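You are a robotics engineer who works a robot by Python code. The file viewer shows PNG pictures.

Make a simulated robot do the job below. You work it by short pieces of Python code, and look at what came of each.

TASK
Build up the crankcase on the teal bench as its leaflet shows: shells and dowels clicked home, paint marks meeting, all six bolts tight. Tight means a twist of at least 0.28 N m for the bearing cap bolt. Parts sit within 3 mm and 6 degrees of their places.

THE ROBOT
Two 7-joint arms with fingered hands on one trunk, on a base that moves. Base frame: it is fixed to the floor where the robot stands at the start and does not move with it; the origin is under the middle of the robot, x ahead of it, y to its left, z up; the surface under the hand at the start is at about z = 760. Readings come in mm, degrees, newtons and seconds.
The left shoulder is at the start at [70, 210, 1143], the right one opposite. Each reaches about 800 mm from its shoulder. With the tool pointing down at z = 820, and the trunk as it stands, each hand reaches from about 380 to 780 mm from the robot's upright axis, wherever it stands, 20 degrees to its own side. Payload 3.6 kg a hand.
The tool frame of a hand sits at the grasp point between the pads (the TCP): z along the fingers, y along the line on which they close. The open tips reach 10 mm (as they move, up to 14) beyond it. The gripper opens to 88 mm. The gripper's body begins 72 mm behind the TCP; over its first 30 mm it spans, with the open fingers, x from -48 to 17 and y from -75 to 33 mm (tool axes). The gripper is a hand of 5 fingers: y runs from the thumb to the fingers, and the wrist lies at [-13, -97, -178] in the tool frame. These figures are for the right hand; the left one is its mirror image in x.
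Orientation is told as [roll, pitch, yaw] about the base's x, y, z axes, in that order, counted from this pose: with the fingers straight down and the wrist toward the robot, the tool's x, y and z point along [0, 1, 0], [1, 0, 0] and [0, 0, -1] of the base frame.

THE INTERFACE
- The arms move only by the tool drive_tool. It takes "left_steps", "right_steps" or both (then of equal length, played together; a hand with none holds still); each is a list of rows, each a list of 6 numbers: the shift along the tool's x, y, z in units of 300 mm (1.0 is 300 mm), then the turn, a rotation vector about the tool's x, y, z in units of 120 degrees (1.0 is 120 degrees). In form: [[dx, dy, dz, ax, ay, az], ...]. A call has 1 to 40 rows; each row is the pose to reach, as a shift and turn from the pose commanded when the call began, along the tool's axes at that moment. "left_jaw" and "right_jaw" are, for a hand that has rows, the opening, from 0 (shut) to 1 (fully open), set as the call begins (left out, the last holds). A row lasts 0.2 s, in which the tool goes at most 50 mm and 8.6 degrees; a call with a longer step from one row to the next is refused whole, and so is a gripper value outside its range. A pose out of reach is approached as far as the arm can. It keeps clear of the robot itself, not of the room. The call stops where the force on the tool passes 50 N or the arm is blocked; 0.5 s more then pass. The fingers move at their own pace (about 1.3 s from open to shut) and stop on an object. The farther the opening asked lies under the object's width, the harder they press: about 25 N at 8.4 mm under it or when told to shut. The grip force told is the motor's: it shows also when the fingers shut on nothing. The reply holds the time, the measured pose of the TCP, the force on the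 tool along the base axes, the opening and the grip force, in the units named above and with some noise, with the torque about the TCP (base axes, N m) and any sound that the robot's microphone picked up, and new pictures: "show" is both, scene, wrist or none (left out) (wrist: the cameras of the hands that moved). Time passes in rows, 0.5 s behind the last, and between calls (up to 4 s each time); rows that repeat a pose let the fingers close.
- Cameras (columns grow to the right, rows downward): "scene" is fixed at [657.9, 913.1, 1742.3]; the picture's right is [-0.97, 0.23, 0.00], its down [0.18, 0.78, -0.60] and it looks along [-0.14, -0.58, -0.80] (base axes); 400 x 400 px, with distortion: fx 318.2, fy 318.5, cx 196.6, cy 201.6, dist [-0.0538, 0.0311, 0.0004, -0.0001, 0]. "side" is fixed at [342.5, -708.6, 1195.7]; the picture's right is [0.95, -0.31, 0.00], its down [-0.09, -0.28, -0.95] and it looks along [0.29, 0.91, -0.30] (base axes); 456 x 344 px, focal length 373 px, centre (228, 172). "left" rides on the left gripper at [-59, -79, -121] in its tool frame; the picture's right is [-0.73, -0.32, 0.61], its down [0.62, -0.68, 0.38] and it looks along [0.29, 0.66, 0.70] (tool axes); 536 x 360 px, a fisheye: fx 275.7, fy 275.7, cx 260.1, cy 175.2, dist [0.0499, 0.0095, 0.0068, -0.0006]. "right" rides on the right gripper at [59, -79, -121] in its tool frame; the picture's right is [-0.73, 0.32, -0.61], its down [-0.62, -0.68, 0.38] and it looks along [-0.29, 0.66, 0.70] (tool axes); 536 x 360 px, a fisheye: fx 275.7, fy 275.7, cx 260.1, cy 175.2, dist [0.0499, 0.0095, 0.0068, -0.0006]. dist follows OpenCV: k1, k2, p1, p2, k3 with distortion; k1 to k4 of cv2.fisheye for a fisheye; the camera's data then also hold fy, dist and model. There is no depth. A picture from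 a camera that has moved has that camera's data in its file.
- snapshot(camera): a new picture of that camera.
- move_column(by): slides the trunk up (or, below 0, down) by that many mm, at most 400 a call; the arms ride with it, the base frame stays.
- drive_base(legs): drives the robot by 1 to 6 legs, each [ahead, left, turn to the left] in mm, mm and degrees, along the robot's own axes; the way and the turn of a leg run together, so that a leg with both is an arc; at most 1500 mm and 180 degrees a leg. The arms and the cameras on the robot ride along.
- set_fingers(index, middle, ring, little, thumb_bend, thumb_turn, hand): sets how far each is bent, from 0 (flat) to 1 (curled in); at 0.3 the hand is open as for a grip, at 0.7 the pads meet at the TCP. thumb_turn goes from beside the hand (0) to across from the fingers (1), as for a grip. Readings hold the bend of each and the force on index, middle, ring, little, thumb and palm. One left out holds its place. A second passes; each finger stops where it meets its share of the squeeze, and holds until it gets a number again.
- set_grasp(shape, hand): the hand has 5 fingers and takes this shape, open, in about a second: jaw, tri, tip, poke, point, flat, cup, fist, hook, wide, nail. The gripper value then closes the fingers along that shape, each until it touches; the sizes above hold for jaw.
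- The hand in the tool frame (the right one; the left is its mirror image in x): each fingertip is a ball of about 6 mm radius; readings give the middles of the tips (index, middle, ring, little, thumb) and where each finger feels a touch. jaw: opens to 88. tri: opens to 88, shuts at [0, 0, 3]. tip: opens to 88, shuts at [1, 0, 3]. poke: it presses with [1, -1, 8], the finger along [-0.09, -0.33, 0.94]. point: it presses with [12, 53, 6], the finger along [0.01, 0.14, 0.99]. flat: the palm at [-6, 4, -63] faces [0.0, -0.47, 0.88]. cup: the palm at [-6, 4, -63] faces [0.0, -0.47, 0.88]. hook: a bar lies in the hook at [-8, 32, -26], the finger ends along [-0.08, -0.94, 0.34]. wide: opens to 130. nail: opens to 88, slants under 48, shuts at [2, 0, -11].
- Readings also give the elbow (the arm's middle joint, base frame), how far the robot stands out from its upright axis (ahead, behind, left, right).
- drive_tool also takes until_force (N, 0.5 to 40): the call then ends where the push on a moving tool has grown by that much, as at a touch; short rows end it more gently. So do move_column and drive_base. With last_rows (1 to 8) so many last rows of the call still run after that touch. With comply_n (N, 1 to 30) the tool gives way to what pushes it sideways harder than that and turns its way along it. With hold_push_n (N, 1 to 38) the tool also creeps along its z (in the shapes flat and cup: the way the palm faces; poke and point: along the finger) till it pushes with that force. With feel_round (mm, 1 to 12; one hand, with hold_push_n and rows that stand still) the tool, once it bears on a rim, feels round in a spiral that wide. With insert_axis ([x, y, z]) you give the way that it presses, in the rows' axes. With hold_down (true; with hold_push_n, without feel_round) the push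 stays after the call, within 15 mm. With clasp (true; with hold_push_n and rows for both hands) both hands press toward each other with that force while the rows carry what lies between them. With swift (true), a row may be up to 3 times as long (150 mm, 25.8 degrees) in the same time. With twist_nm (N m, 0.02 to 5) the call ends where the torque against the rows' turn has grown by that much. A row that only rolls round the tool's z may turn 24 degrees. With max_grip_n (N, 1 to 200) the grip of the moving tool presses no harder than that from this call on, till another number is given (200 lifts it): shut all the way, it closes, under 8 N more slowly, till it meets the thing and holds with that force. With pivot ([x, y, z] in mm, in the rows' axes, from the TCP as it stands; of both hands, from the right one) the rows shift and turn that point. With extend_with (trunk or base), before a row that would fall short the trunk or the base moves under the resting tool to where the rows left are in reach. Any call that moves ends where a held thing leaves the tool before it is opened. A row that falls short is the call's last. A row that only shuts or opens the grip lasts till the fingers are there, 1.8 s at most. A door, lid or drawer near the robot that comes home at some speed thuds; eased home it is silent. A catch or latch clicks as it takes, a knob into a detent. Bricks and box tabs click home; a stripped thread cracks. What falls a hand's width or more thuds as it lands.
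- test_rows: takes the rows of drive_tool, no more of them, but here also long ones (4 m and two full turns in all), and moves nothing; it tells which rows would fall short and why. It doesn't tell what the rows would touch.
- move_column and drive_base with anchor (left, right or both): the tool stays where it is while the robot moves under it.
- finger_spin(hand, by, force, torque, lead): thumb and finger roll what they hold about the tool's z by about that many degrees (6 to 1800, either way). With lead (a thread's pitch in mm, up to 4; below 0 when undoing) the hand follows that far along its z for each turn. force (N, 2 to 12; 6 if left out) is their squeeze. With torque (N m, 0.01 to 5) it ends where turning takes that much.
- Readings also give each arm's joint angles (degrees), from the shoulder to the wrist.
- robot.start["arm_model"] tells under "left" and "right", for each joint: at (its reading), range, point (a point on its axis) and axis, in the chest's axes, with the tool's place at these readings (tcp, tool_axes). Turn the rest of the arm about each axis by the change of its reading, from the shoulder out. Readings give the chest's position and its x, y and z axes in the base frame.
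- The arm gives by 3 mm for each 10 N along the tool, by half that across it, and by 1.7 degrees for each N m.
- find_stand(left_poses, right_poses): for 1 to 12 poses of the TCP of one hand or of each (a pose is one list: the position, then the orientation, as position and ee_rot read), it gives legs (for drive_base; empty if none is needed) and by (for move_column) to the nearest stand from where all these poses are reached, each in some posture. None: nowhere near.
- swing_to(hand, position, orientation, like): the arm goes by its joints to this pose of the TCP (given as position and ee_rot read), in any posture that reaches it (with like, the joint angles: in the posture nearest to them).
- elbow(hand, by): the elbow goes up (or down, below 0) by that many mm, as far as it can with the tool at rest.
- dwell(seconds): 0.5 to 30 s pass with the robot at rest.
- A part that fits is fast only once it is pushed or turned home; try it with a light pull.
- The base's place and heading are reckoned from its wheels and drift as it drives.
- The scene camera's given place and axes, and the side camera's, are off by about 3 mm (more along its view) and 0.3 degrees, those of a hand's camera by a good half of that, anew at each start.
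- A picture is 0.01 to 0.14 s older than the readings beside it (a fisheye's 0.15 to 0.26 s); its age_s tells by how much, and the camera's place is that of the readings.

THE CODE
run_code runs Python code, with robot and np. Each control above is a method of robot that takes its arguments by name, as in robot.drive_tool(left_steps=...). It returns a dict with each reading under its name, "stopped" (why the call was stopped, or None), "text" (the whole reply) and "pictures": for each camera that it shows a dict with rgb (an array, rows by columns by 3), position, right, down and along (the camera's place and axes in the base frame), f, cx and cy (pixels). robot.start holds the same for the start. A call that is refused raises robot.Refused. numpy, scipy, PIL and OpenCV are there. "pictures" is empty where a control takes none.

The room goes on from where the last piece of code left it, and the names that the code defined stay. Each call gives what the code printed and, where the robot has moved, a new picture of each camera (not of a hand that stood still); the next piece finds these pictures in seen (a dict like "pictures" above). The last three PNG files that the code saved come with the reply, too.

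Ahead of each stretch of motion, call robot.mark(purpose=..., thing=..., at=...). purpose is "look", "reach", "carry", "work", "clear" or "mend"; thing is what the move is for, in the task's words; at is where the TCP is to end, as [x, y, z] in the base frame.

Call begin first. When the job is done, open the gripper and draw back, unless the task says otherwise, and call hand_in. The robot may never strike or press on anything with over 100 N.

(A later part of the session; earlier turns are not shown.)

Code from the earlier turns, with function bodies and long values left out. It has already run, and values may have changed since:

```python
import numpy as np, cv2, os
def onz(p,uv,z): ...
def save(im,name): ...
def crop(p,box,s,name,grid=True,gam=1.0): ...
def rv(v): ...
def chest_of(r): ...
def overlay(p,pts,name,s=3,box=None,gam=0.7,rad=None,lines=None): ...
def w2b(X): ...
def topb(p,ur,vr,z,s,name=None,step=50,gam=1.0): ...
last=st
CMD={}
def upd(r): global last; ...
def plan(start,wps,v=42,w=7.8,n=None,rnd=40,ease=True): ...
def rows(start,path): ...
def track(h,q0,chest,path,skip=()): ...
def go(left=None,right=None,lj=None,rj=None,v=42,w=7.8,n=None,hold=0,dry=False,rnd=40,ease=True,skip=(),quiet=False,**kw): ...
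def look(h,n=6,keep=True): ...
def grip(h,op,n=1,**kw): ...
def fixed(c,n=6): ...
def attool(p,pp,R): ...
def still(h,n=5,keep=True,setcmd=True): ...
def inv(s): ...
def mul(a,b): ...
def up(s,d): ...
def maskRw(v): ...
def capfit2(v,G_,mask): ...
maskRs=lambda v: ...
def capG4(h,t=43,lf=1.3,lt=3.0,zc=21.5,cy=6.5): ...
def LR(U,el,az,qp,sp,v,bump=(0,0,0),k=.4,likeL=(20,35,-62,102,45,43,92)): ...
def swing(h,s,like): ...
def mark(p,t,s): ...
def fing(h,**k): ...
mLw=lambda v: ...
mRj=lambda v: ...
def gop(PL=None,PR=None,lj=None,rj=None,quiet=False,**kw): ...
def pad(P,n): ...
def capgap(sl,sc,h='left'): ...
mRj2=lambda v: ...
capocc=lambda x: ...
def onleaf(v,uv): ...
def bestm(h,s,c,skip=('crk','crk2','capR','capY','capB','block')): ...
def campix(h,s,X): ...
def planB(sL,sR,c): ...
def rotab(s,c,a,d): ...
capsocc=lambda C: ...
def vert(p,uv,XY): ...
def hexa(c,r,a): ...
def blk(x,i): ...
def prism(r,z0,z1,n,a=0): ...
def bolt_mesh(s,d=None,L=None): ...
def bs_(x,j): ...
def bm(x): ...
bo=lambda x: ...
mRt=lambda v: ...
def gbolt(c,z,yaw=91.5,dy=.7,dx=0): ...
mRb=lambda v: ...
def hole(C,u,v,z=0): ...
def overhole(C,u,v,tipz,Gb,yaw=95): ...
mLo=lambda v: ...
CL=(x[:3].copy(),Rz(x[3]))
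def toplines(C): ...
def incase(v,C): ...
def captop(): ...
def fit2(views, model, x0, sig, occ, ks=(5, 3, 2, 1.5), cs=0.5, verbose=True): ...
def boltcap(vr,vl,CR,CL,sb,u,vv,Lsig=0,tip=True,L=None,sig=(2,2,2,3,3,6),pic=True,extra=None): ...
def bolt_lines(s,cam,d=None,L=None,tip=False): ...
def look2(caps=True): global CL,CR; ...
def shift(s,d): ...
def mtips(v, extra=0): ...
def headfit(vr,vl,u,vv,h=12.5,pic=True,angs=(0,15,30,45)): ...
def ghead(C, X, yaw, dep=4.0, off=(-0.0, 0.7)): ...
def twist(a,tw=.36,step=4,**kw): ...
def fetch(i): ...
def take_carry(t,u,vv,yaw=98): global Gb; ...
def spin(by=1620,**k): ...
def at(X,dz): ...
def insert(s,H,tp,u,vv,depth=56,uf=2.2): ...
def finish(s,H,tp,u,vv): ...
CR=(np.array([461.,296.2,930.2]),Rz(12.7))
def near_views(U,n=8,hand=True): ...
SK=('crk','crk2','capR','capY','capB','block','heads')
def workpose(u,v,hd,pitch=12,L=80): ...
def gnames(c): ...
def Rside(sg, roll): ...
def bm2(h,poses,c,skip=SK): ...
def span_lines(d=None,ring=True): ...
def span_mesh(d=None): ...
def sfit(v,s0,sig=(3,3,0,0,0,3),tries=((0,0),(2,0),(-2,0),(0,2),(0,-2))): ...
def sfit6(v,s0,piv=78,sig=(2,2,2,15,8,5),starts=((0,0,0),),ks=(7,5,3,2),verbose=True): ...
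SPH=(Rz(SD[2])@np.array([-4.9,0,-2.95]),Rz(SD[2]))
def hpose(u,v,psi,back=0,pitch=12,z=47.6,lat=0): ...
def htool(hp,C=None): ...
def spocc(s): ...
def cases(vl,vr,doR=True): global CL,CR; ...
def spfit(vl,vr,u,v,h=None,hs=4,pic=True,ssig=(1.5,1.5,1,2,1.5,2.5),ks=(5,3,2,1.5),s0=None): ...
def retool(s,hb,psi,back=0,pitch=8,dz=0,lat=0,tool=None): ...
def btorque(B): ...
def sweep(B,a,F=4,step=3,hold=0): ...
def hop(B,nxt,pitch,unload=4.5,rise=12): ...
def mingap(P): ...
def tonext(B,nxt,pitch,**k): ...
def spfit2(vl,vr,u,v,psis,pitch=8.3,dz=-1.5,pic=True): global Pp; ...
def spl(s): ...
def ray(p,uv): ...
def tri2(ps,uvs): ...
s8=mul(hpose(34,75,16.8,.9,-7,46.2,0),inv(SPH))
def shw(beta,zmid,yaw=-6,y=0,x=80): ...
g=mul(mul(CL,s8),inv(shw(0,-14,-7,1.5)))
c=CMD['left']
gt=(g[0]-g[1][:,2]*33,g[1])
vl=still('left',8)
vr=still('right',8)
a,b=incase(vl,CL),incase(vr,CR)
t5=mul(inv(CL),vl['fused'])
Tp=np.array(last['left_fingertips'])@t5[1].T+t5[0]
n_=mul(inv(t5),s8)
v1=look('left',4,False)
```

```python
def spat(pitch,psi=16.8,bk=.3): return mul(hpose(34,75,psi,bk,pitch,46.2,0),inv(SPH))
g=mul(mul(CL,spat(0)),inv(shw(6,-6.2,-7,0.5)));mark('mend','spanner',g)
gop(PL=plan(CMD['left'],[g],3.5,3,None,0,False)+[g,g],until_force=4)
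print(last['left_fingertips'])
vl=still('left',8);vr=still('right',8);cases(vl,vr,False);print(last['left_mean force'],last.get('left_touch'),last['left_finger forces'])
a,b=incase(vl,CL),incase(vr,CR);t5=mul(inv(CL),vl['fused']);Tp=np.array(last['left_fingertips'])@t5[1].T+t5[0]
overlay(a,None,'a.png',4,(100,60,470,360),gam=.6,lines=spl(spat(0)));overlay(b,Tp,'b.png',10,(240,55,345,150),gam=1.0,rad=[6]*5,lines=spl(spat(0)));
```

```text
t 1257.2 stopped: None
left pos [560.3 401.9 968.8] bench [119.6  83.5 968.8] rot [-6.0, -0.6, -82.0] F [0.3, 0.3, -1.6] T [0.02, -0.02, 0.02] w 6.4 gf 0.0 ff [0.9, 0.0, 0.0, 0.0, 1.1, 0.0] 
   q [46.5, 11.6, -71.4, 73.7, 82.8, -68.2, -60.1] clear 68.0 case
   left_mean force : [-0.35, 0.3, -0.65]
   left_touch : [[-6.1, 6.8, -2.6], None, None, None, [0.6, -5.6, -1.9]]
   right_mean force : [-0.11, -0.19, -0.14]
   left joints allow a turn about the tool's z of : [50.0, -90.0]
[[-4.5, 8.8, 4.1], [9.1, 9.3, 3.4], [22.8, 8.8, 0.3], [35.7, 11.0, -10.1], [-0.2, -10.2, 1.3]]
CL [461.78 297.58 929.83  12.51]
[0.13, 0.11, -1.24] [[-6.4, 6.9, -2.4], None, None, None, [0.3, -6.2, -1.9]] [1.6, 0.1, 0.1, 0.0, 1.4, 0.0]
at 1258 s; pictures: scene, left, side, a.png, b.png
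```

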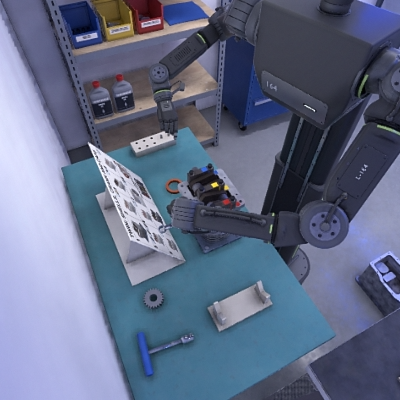

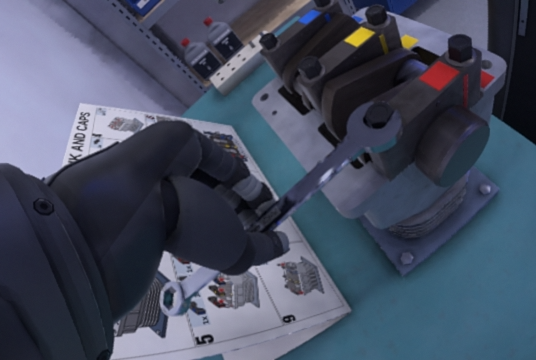

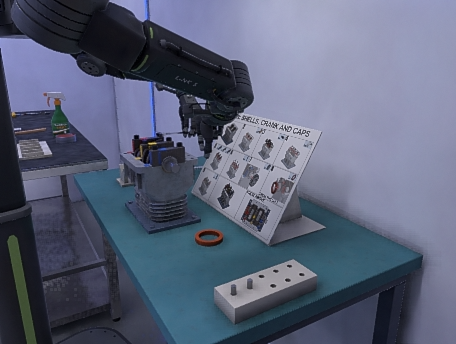

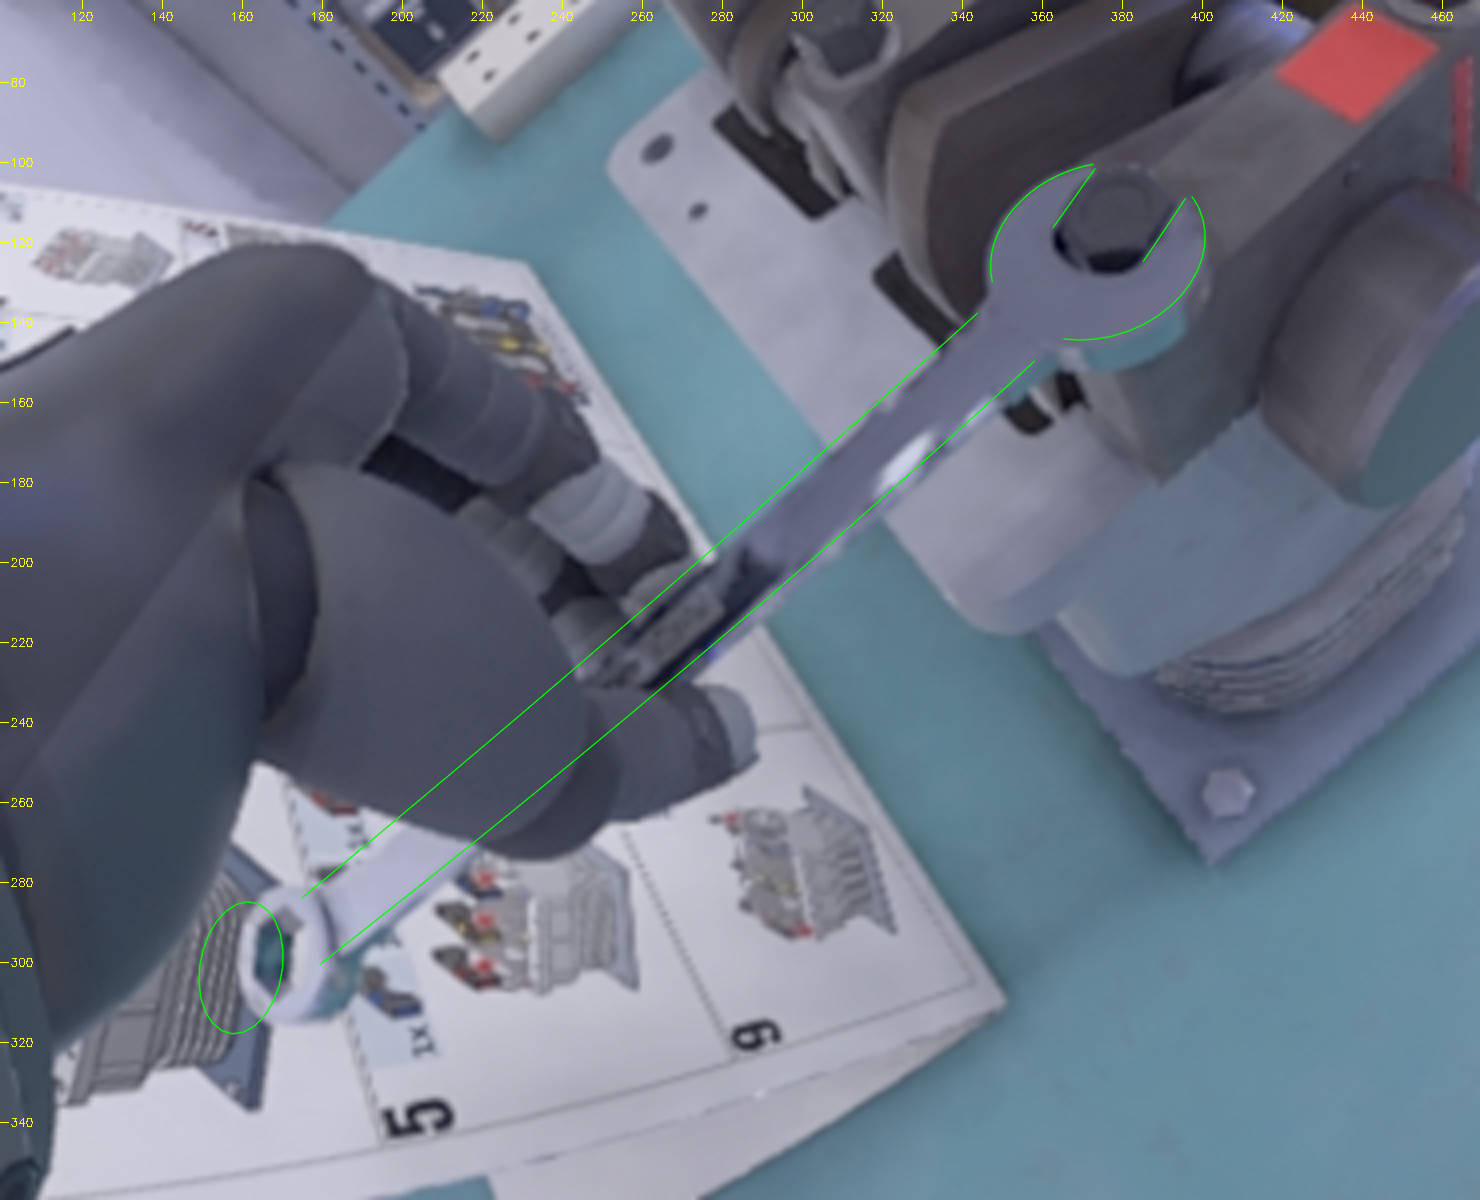

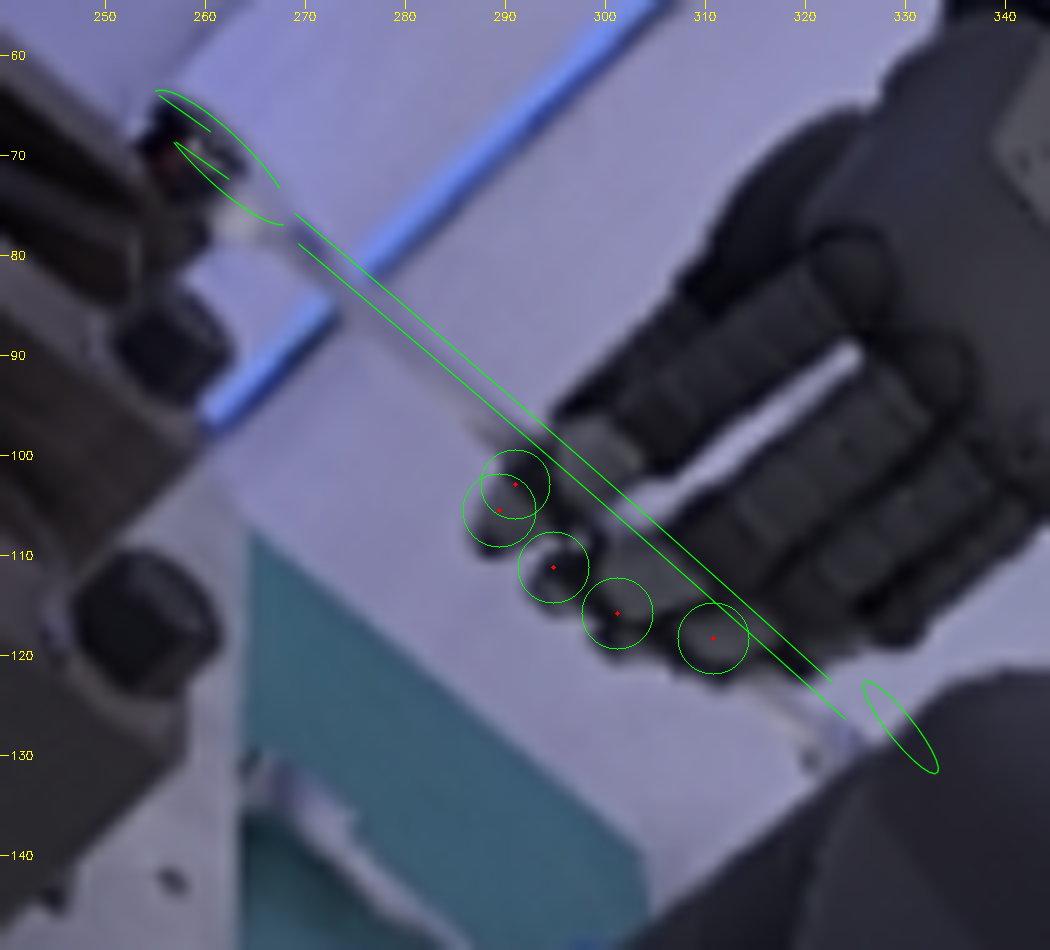

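```python
g=mul(mul(CL,spat(7,16.8,.2)),inv(shw(20,-2.8,-3,0.4)));mark('mend','spanner',g)
P=plan(CMD['left'],[g],4,2,None,0,False)+[g,g]
print(robot.test_rows(left_steps=rows(CMD['left'],P))['text'][:200],track('left',last['left_joint angles'],chest_of(last),P,SK))
gop(PL=P,until_force=4)
def st_(pitch,pic=True):
    global vl,vr
    vl=still('left',6,setcmd=False);vr=still('right',6);print('F',last['left_mean force'],'touch',last.get('left_touch'),'ff',last['left_finger forces'],'\ntips',last['left_fingertips'],last['left_bend'])
    if pic:
        cases(vl,vr,False);a,b=incase(vl,CL),incase(vr,CR);t5=mul(inv(CL),vl['fused']);Tp=np.array(last['left_fingertips'])@t5[1].T+t5[0]
        overlay(a,None,'a.png',4,(100,60,470,360),gam=.6,lines=spl(spat(pitch)));overlay(b,Tp,'b.png',10,(240,45,355,140),gam=1.0,rad=[6]*5,lines=spl(spat(pitch)))
st_(7)
```

```text
every row is in reach
left fingertips at the last pose, as now bent (base frame): [[555.0, 392.0, 981.0], [569.0, 395.0, 979.0], [583.0, 398.0, 979.0], [598.0, 399.0, 985.0], [556.0, 411.0, 981.0]] {'worst': (71, 'case', 0), 'jm': 9, 'err': np.float64(0.1), 'q': array([ 49.,  10., -72.,  71.,  86., -72., -53.])}
t 1259.8 stopped: None
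left pos [557.4 401.6 982.6] bench [116.7  83.8 982.6] rot [-13.3, 0.8, -77.4] F [-0.4, 0.4, -0.2] T [0.03, -0.03, 0.0] w 6.6 gf 5.0 ff [1.6, 0.0, 0.0, 0.1, 1.8, 0.0] 
   q [51.1, 11.0, -75.6, 71.5, 89.1, -69.1, -52.6] clear 77.0 heads
   left_mean force : [0.11, 0.38, -0.91]
   left_touch : [[-4.9, 5.9, -4.2], None, None, None, [-1.7, -0.2, -6.0]]
   right_mean force : [-0.12, -0.27, -0.11]
   left joints allow a turn about the tool's z of : [30.0, -150.0]
F [0.39, -0.03, -1.29] touch [[-6.9, 7.6, -6.0], None, None, None, [-1.1, -4.3, -9.8]] ff [0.7, 0.0, 0.0, 0.0, 0.5, 0.1] 
tips [[-4.9, 6.7, 2.7], [9.6, 5.3, 3.1], [23.5, 3.5, 0.0], [35.4, 5.1, -10.2], [0.1, -6.1, 1.5]] [0.7, 0.7, 0.71, 0.71, 0.68, 1.0]
CL [461.52 297.62 929.42  12.49]
at 1260 s; pictures: scene, left, side, a.png, b.png
```

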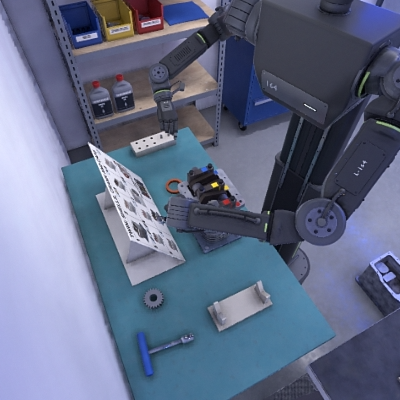

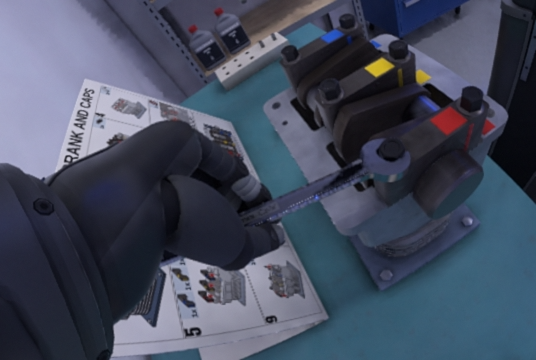

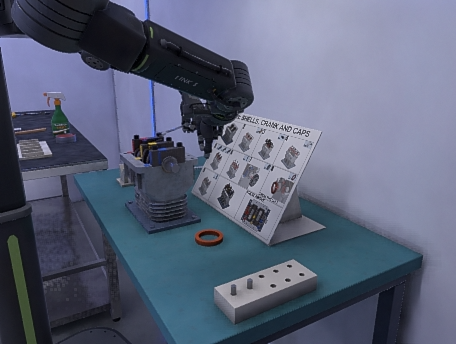

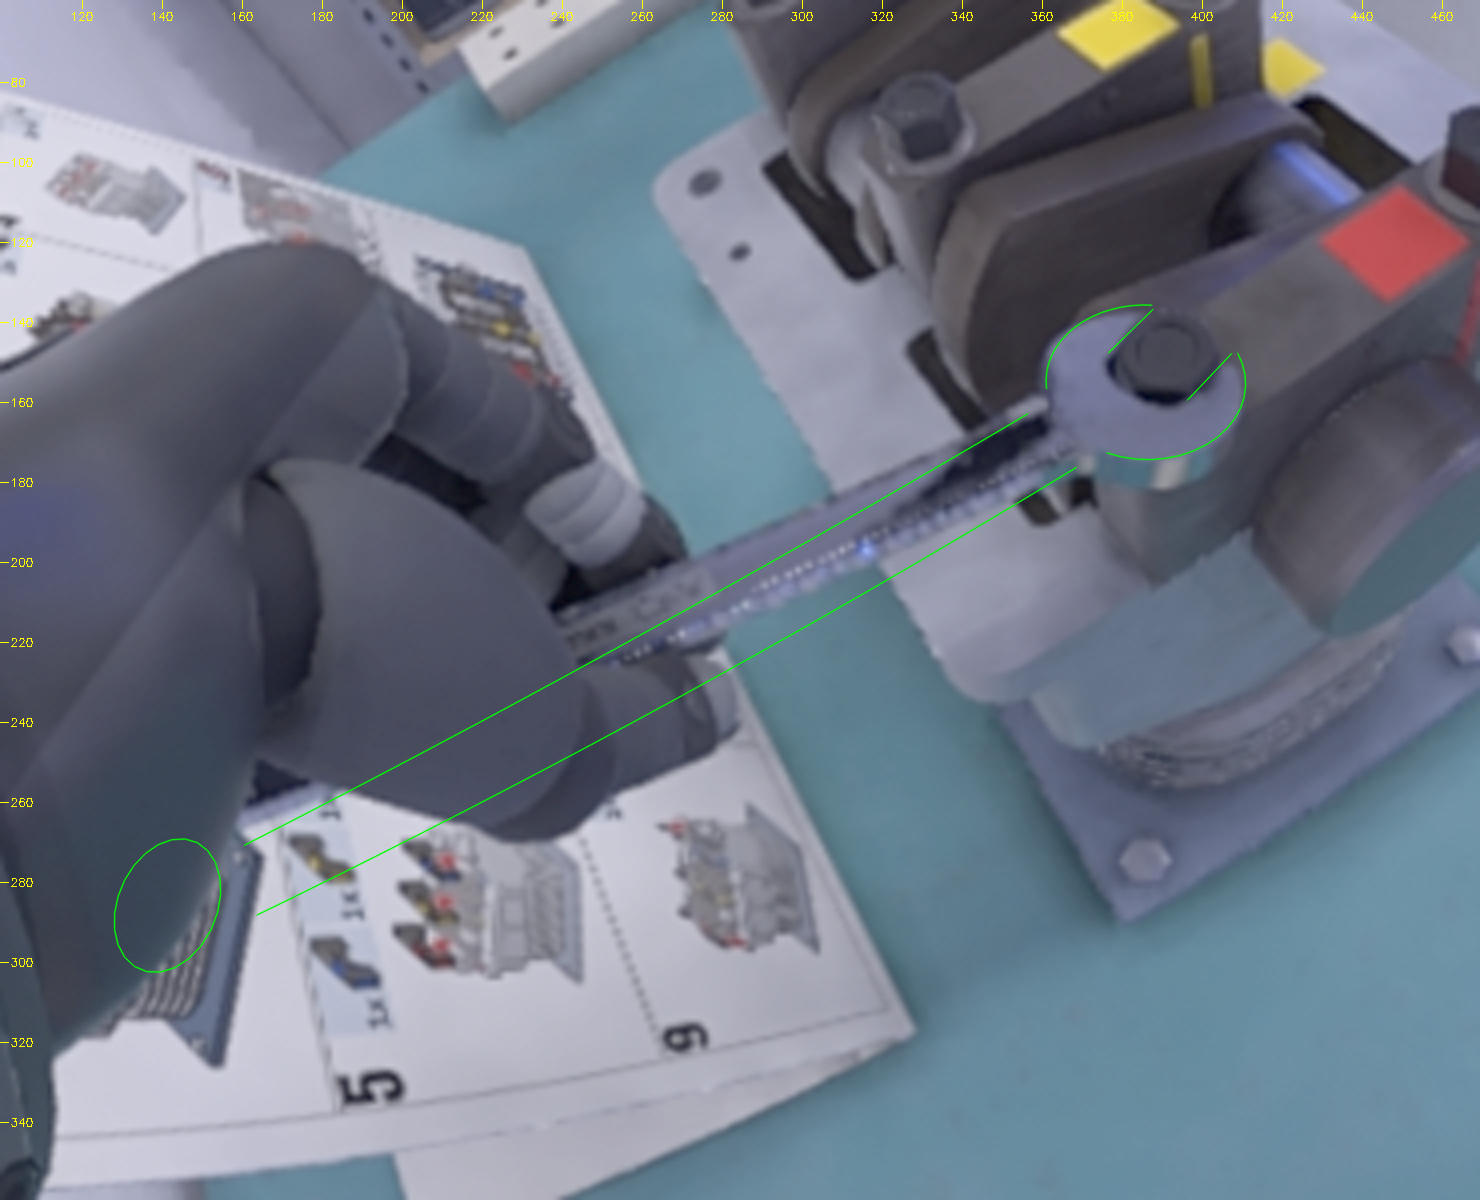

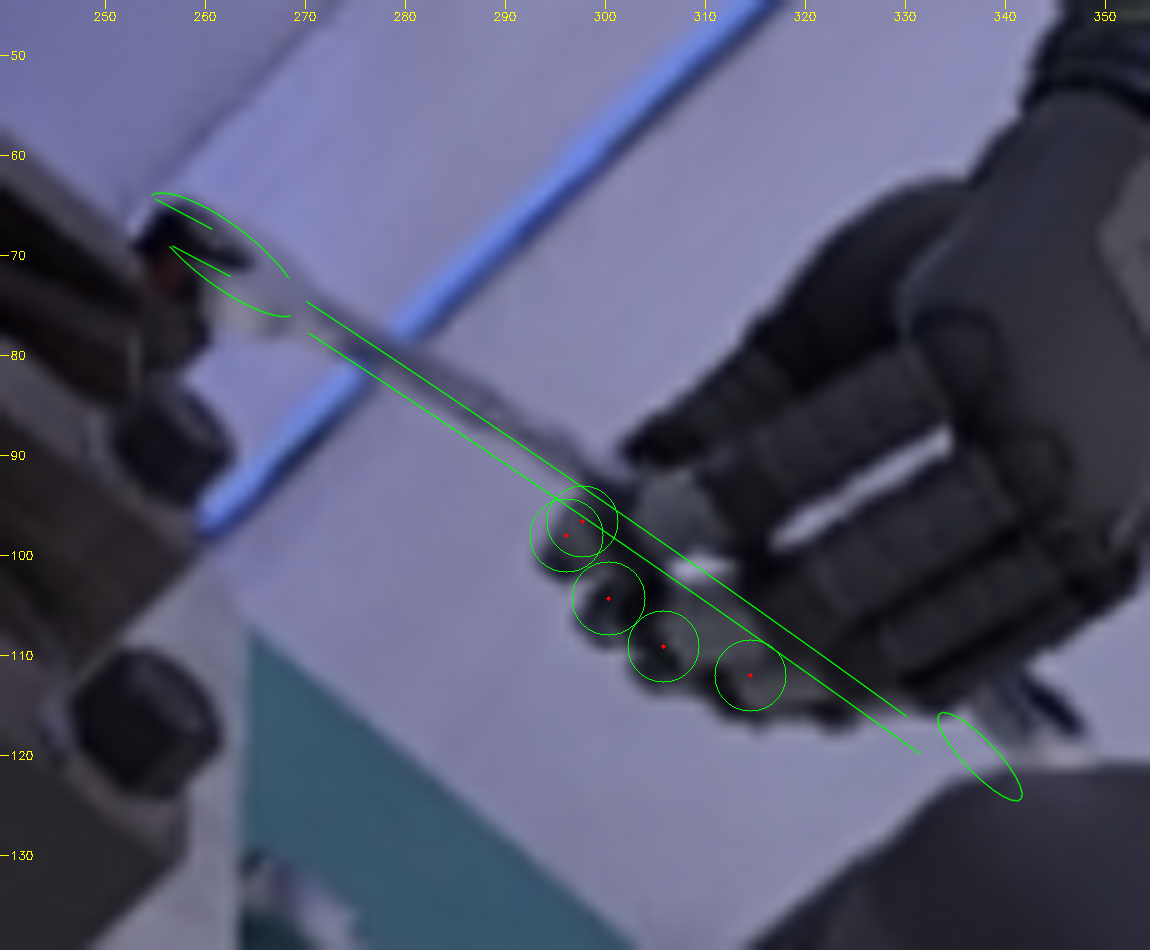

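```python
c=CMD['left'];t=(c[0]-2.5*c[1][:,1],c[1])
gop(PL=[t],quiet=True)
r=upd(robot.set_fingers(hand='left',index=.58,middle=.58,little=.55,ring=.675))
st_(7)
```

```text
F [0.03, 0.48, -0.97] touch [None, None, [23.2, 11.2, -6.9], None, [-0.8, -2.7, 0.6]] ff [0.1, 0.0, 0.5, 0.1, 0.4, 0.0] 
tips [[-5.2, 20.6, 2.7], [8.6, 19.9, 2.8], [24.2, 10.1, 0.3], [34.5, 18.5, -10.6], [0.6, -7.9, 3.0]] [0.57, 0.58, 0.66, 0.6, 0.69, 1.0]
CL [461.79 297.36 929.43  12.47]
at 1263 s; pictures: scene, left, side, a.png, b.png
```

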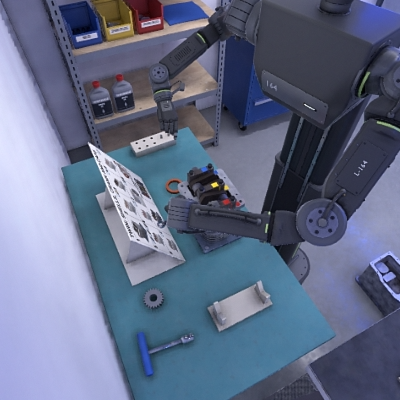

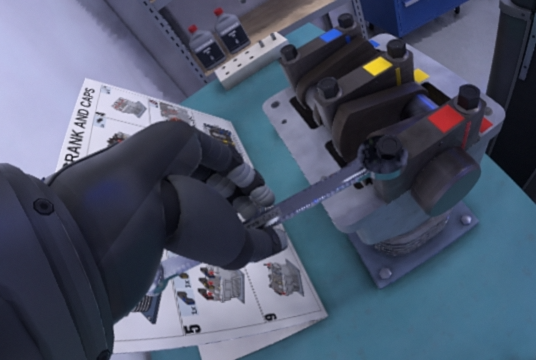

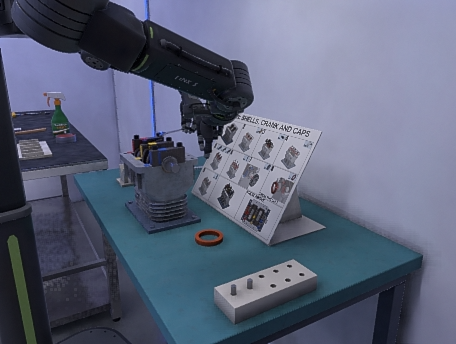

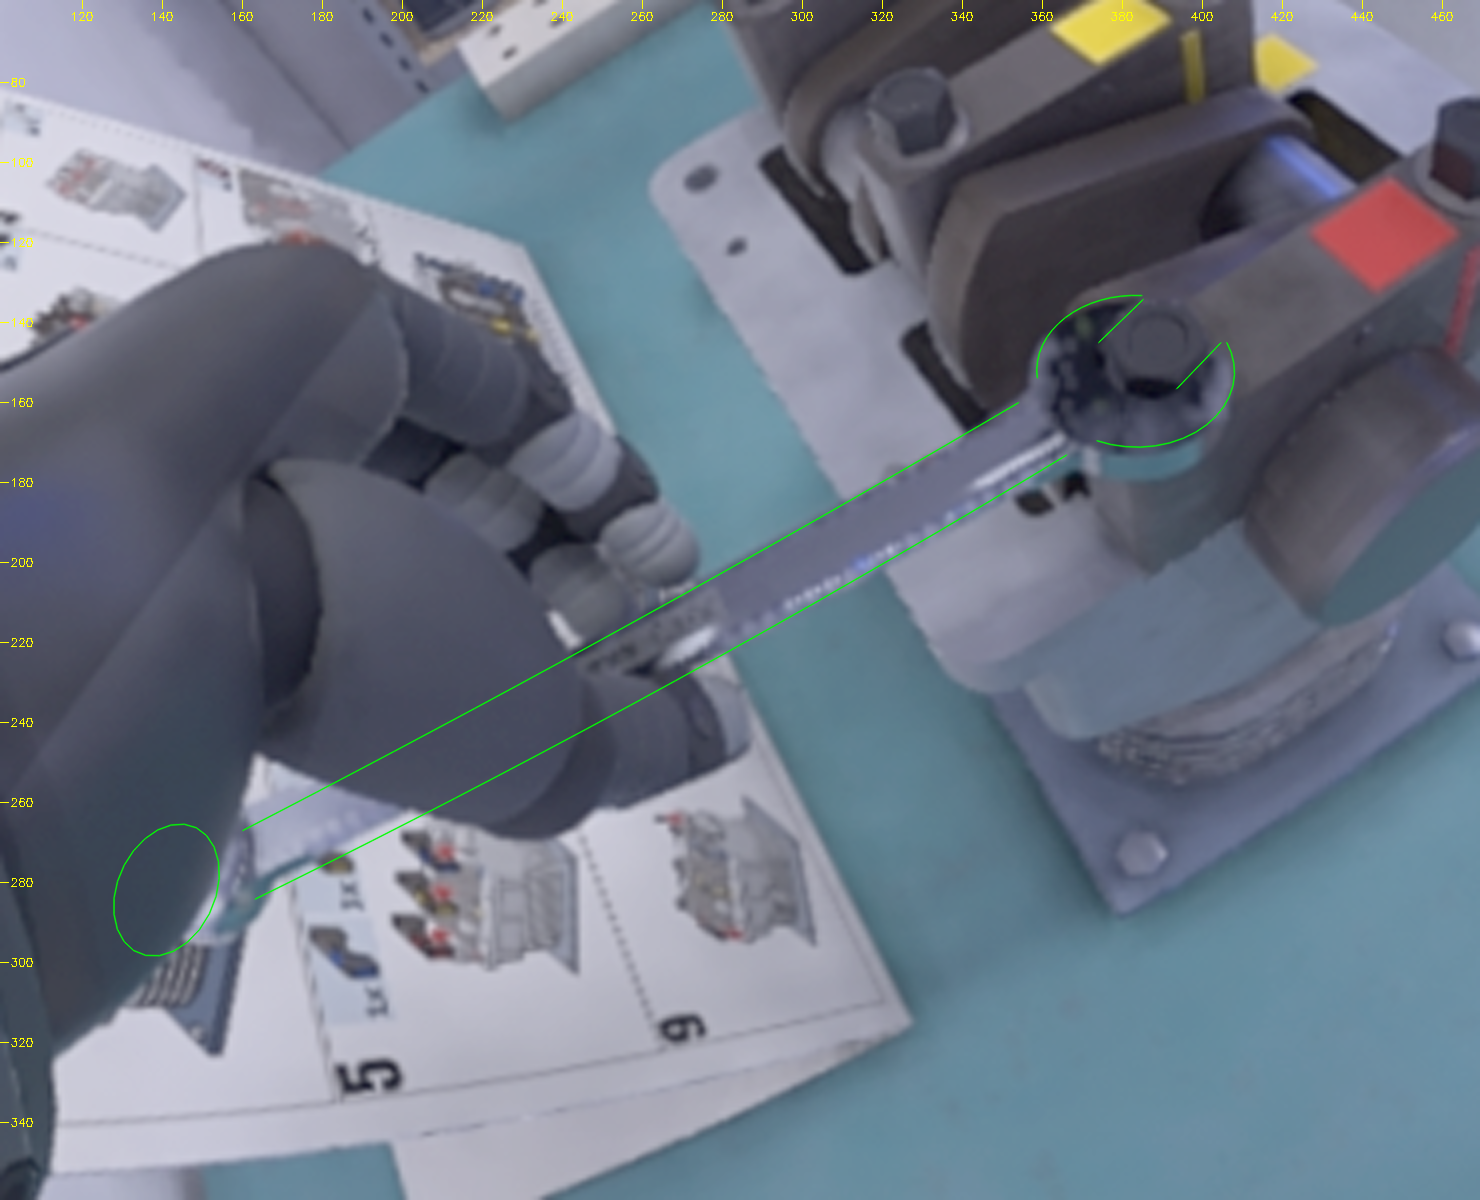

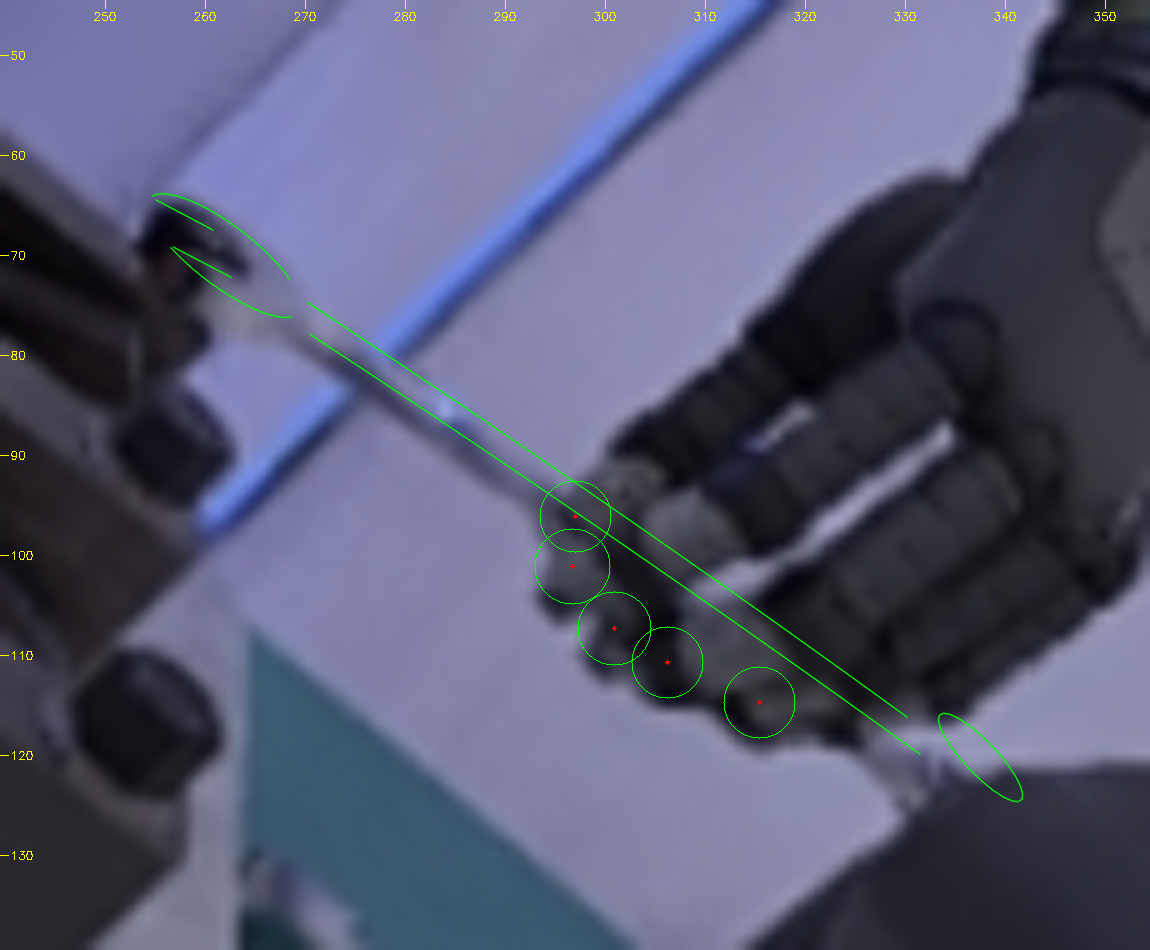

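```python
r=upd(robot.set_fingers(hand='left',ring=.653));print(r.get('left_touch'),r['left_fingertips'])
st_(3,False)
```

```text
None [[-5.2, 20.6, 2.7], [8.6, 19.9, 2.8], [23.7, 11.3, 0.1], [36.4, 23.9, -10.3], [0.6, -7.9, 3.0]]
F [0.3, -0.12, 0.06] touch None ff [0.0, 0.0, 0.0, 0.0, 0.0, 0.1] 
tips [[-5.2, 20.6, 2.7], [8.6, 19.9, 2.8], [23.0, 11.8, -0.2], [36.4, 23.9, -10.3], [0.6, -7.9, 3.0]] [0.57, 0.58, 0.65, 0.55, 0.69, 1.0]
at 1265 s; pictures: scene, side
```

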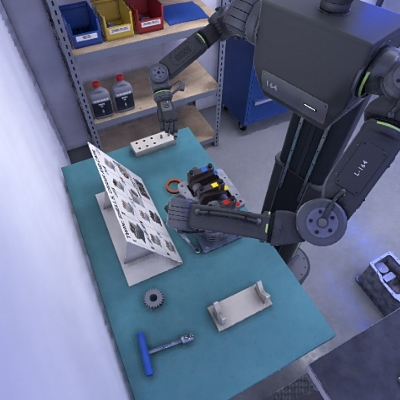

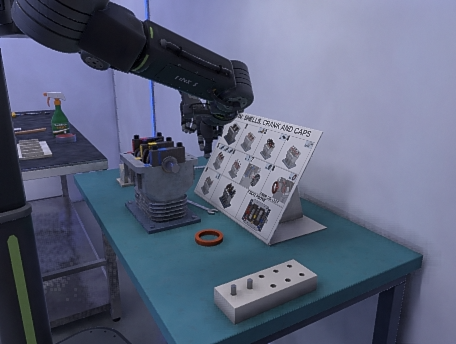

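```python
print(r['text'][:1500])
sd=fixed('side',10);sc=fixed('scene',10)
crop(sd,(110,90,340,260),6,'a.png',gam=.8);crop(sc,(60,130,270,320),6,'b.png',gam=.8)
save(np.vstack([crop(vl,(0,0,536,360),2,None,gam=.7),crop(vr,(0,0,536,360),2,None,gam=.7)]),'c.png')
```

```text
clock: 1264.2
left_position: [557.8, 403.7, 984.3]
left_ee_rot: [-13.3, 0.8, -77.4]
left_force: [-0.3, 0.1, 0.5]
left_mean force: [-0.07, 0.17, -0.24]
left_torque: [-0.02, -0.02, 0.01]
left_gripper_width: 13.3
left_finger_force: 0.0
left_shape: fingers
left_bend: [0.57, 0.58, 0.66, 0.55, 0.69, 1.0]
left_finger forces: [0.0, 0.0, 0.0, 0.1, 0.0, 0.1]
left_fingertips: [[-5.2, 20.6, 2.7], [8.6, 19.9, 2.8], [23.7, 11.3, 0.1], [36.4, 23.9, -10.3], [0.6, -7.9, 3.0]]
left_joint angles: [51.1, 11.3, -75.5, 71.6, 89.2, -69.2, -52.8]
left_elbow: [325.0, 629.3, 1210.0]
right_position: [534.2, 64.2, 997.9]
right_ee_rot: [0.1, -14.7, 92.4]
right_force: [1.3, 0.4, 0.7]
right_mean force: [0.31, -0.21, -0.25]
right_torque: [-0.01, -0.01, 0.05]
right_gripper_width: 20.7
right_finger_force: 0.1
right_shape: tip
right_bend: [0.61, 0.93, 0.95, 0.96, 0.62, 1.0]
right_finger forces: [0.1, 0.0, 0.0, 0.0, 0.1, 0.0]
right_fingertips: [[0.0, 16.3, 2.5], [-7.2, -3.1, -39.9], [-21.1, -5.5, -47.1], [-30.4, -7.8, -52.1], [0.0, -16.6, 2.9]]
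right_joint angles: [-56.3, 45.1, 30.4, 111.7, 110.1, -61.3, -93.3]
right_elbow: [294.6, -159.7, 1259.9]
trunk travel left (down, up): [-932.0, 8.0]
robot x, y, heading: [164.2, 265.7, 28.3]
stands out: [547.0, 267.0, 313.0, 544.0]
chest position: [167.1, 266.3, 1396.1]
chest axes: [[0.8805, 0.474, -0.0015], [-0.474, 0.8805, 0.0014], [0.002, -0.0005, 1.0]]
at 1265 s; pictures: a.png, b.png, c.png
```

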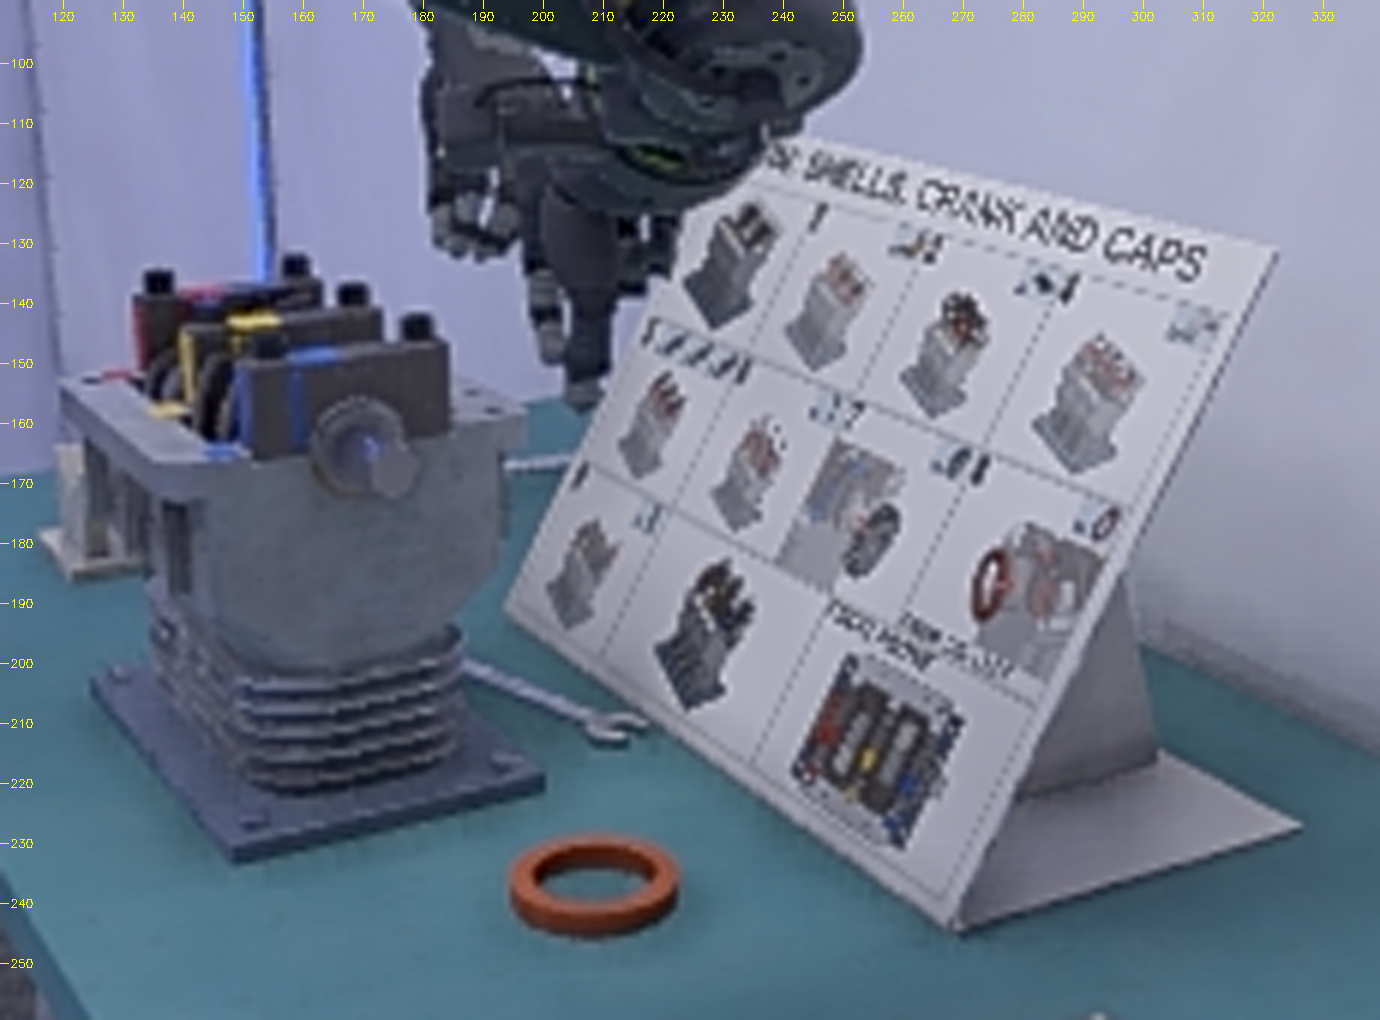

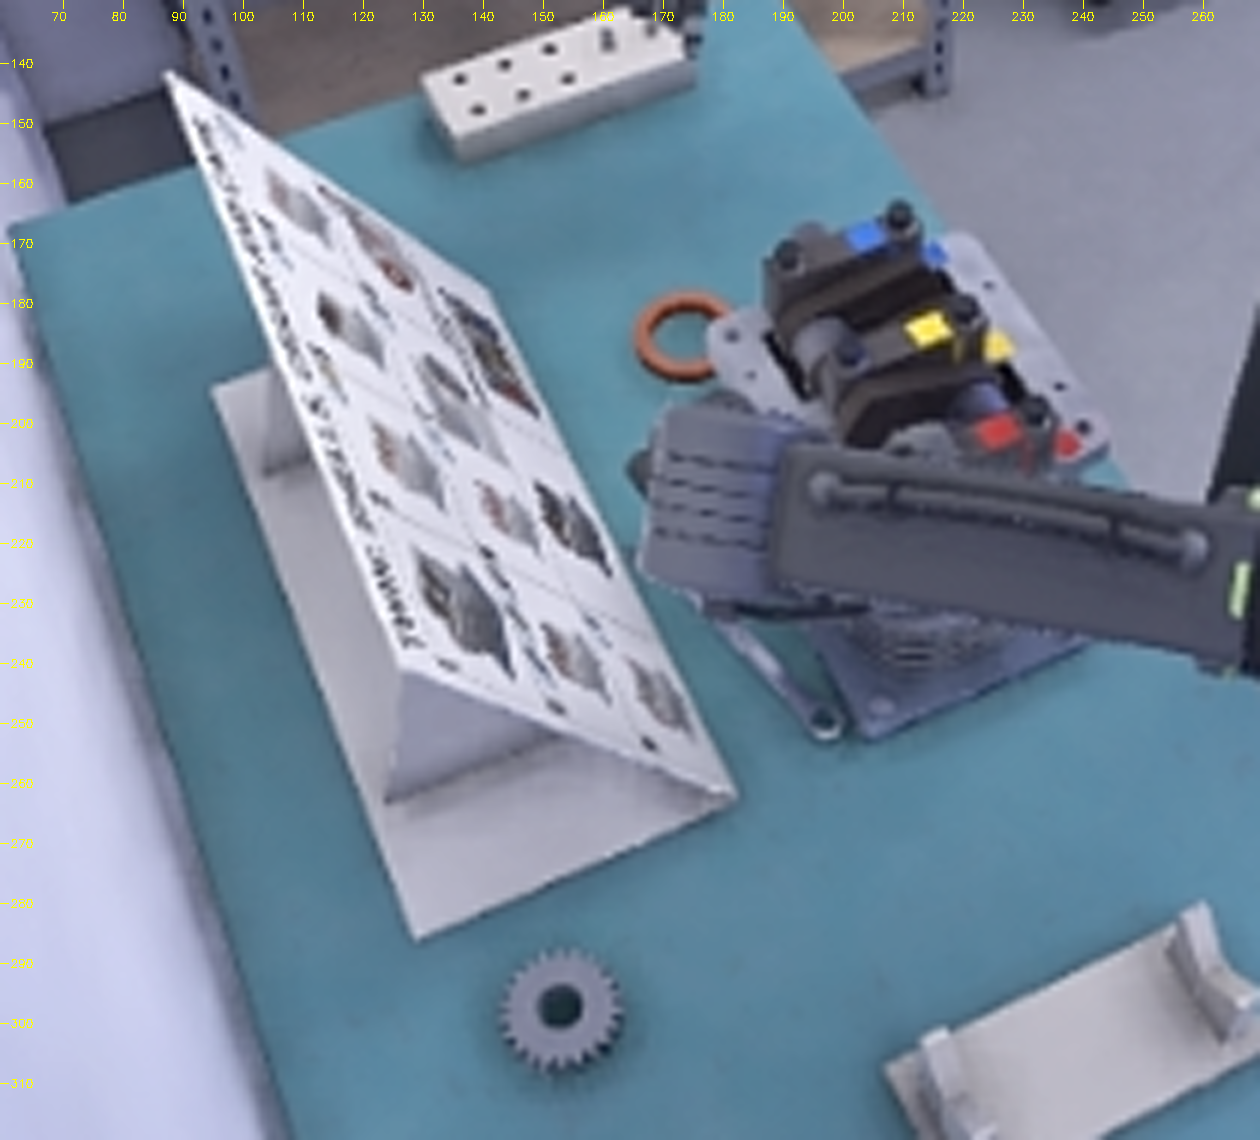

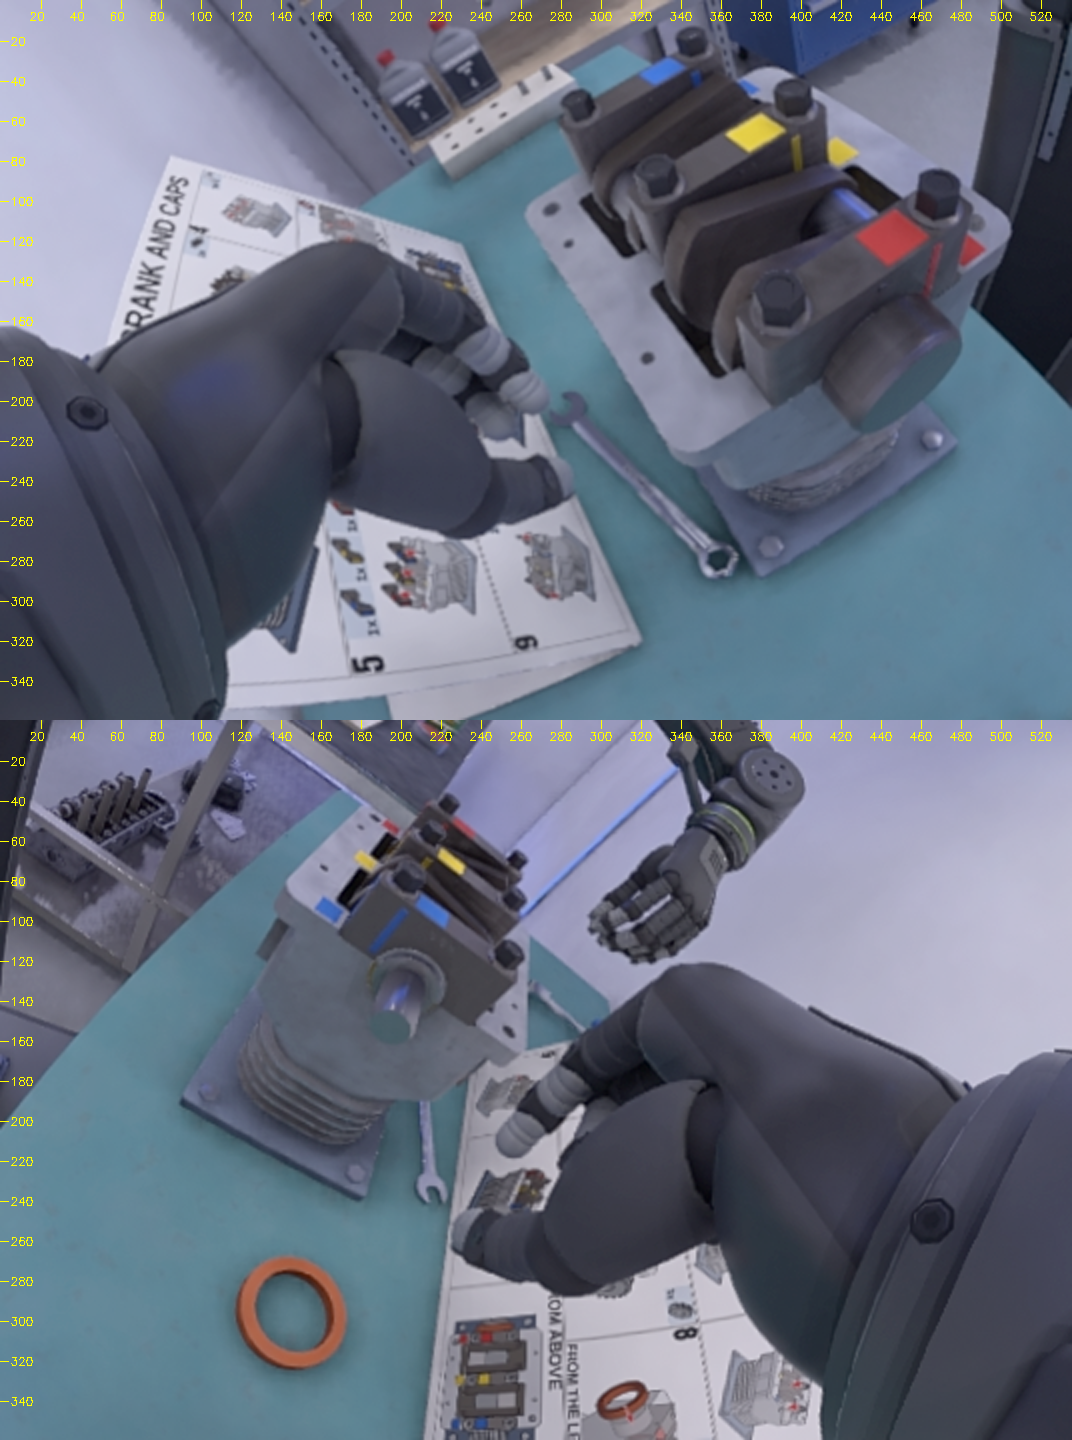

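```python
cases(vl,vr,False)
a,b=incase(vl,CL),incase(vr,CR)
ringc=onz(vl,(359,279.5),769) if True else None
print(w2b(ringc),w2b(onz(vl,(284,205),766.6)),w2b(onz(vr,(214.5,234),766.6)))
A=topb(vl,(40,200),(-130,140),766,4,None,50,.7);Bq=topb(vr,(40,200),(-130,140),766,4,None,50,.7)
save(np.vstack([A,Bq]),'a.png')
s0=robot.start['pictures']['scene'];S0=dict(sc);S0['rgb']=s0['rgb']
save(np.hstack([topb(S0,(100,400),(-350,200),762,1.6,None,50),topb(sc,(100,400),(-350,200),762,1.6,None,50)]),'b.png')
```

```text
CL [461.57 297.29 929.37  12.46]
[ 90.93067354  89.5711939  769.        ] [133.01534491 -62.14199423 766.6       ] [129.4605773  -67.81599352 766.6       ]
at 1265 s; pictures: a.png, b.png
```

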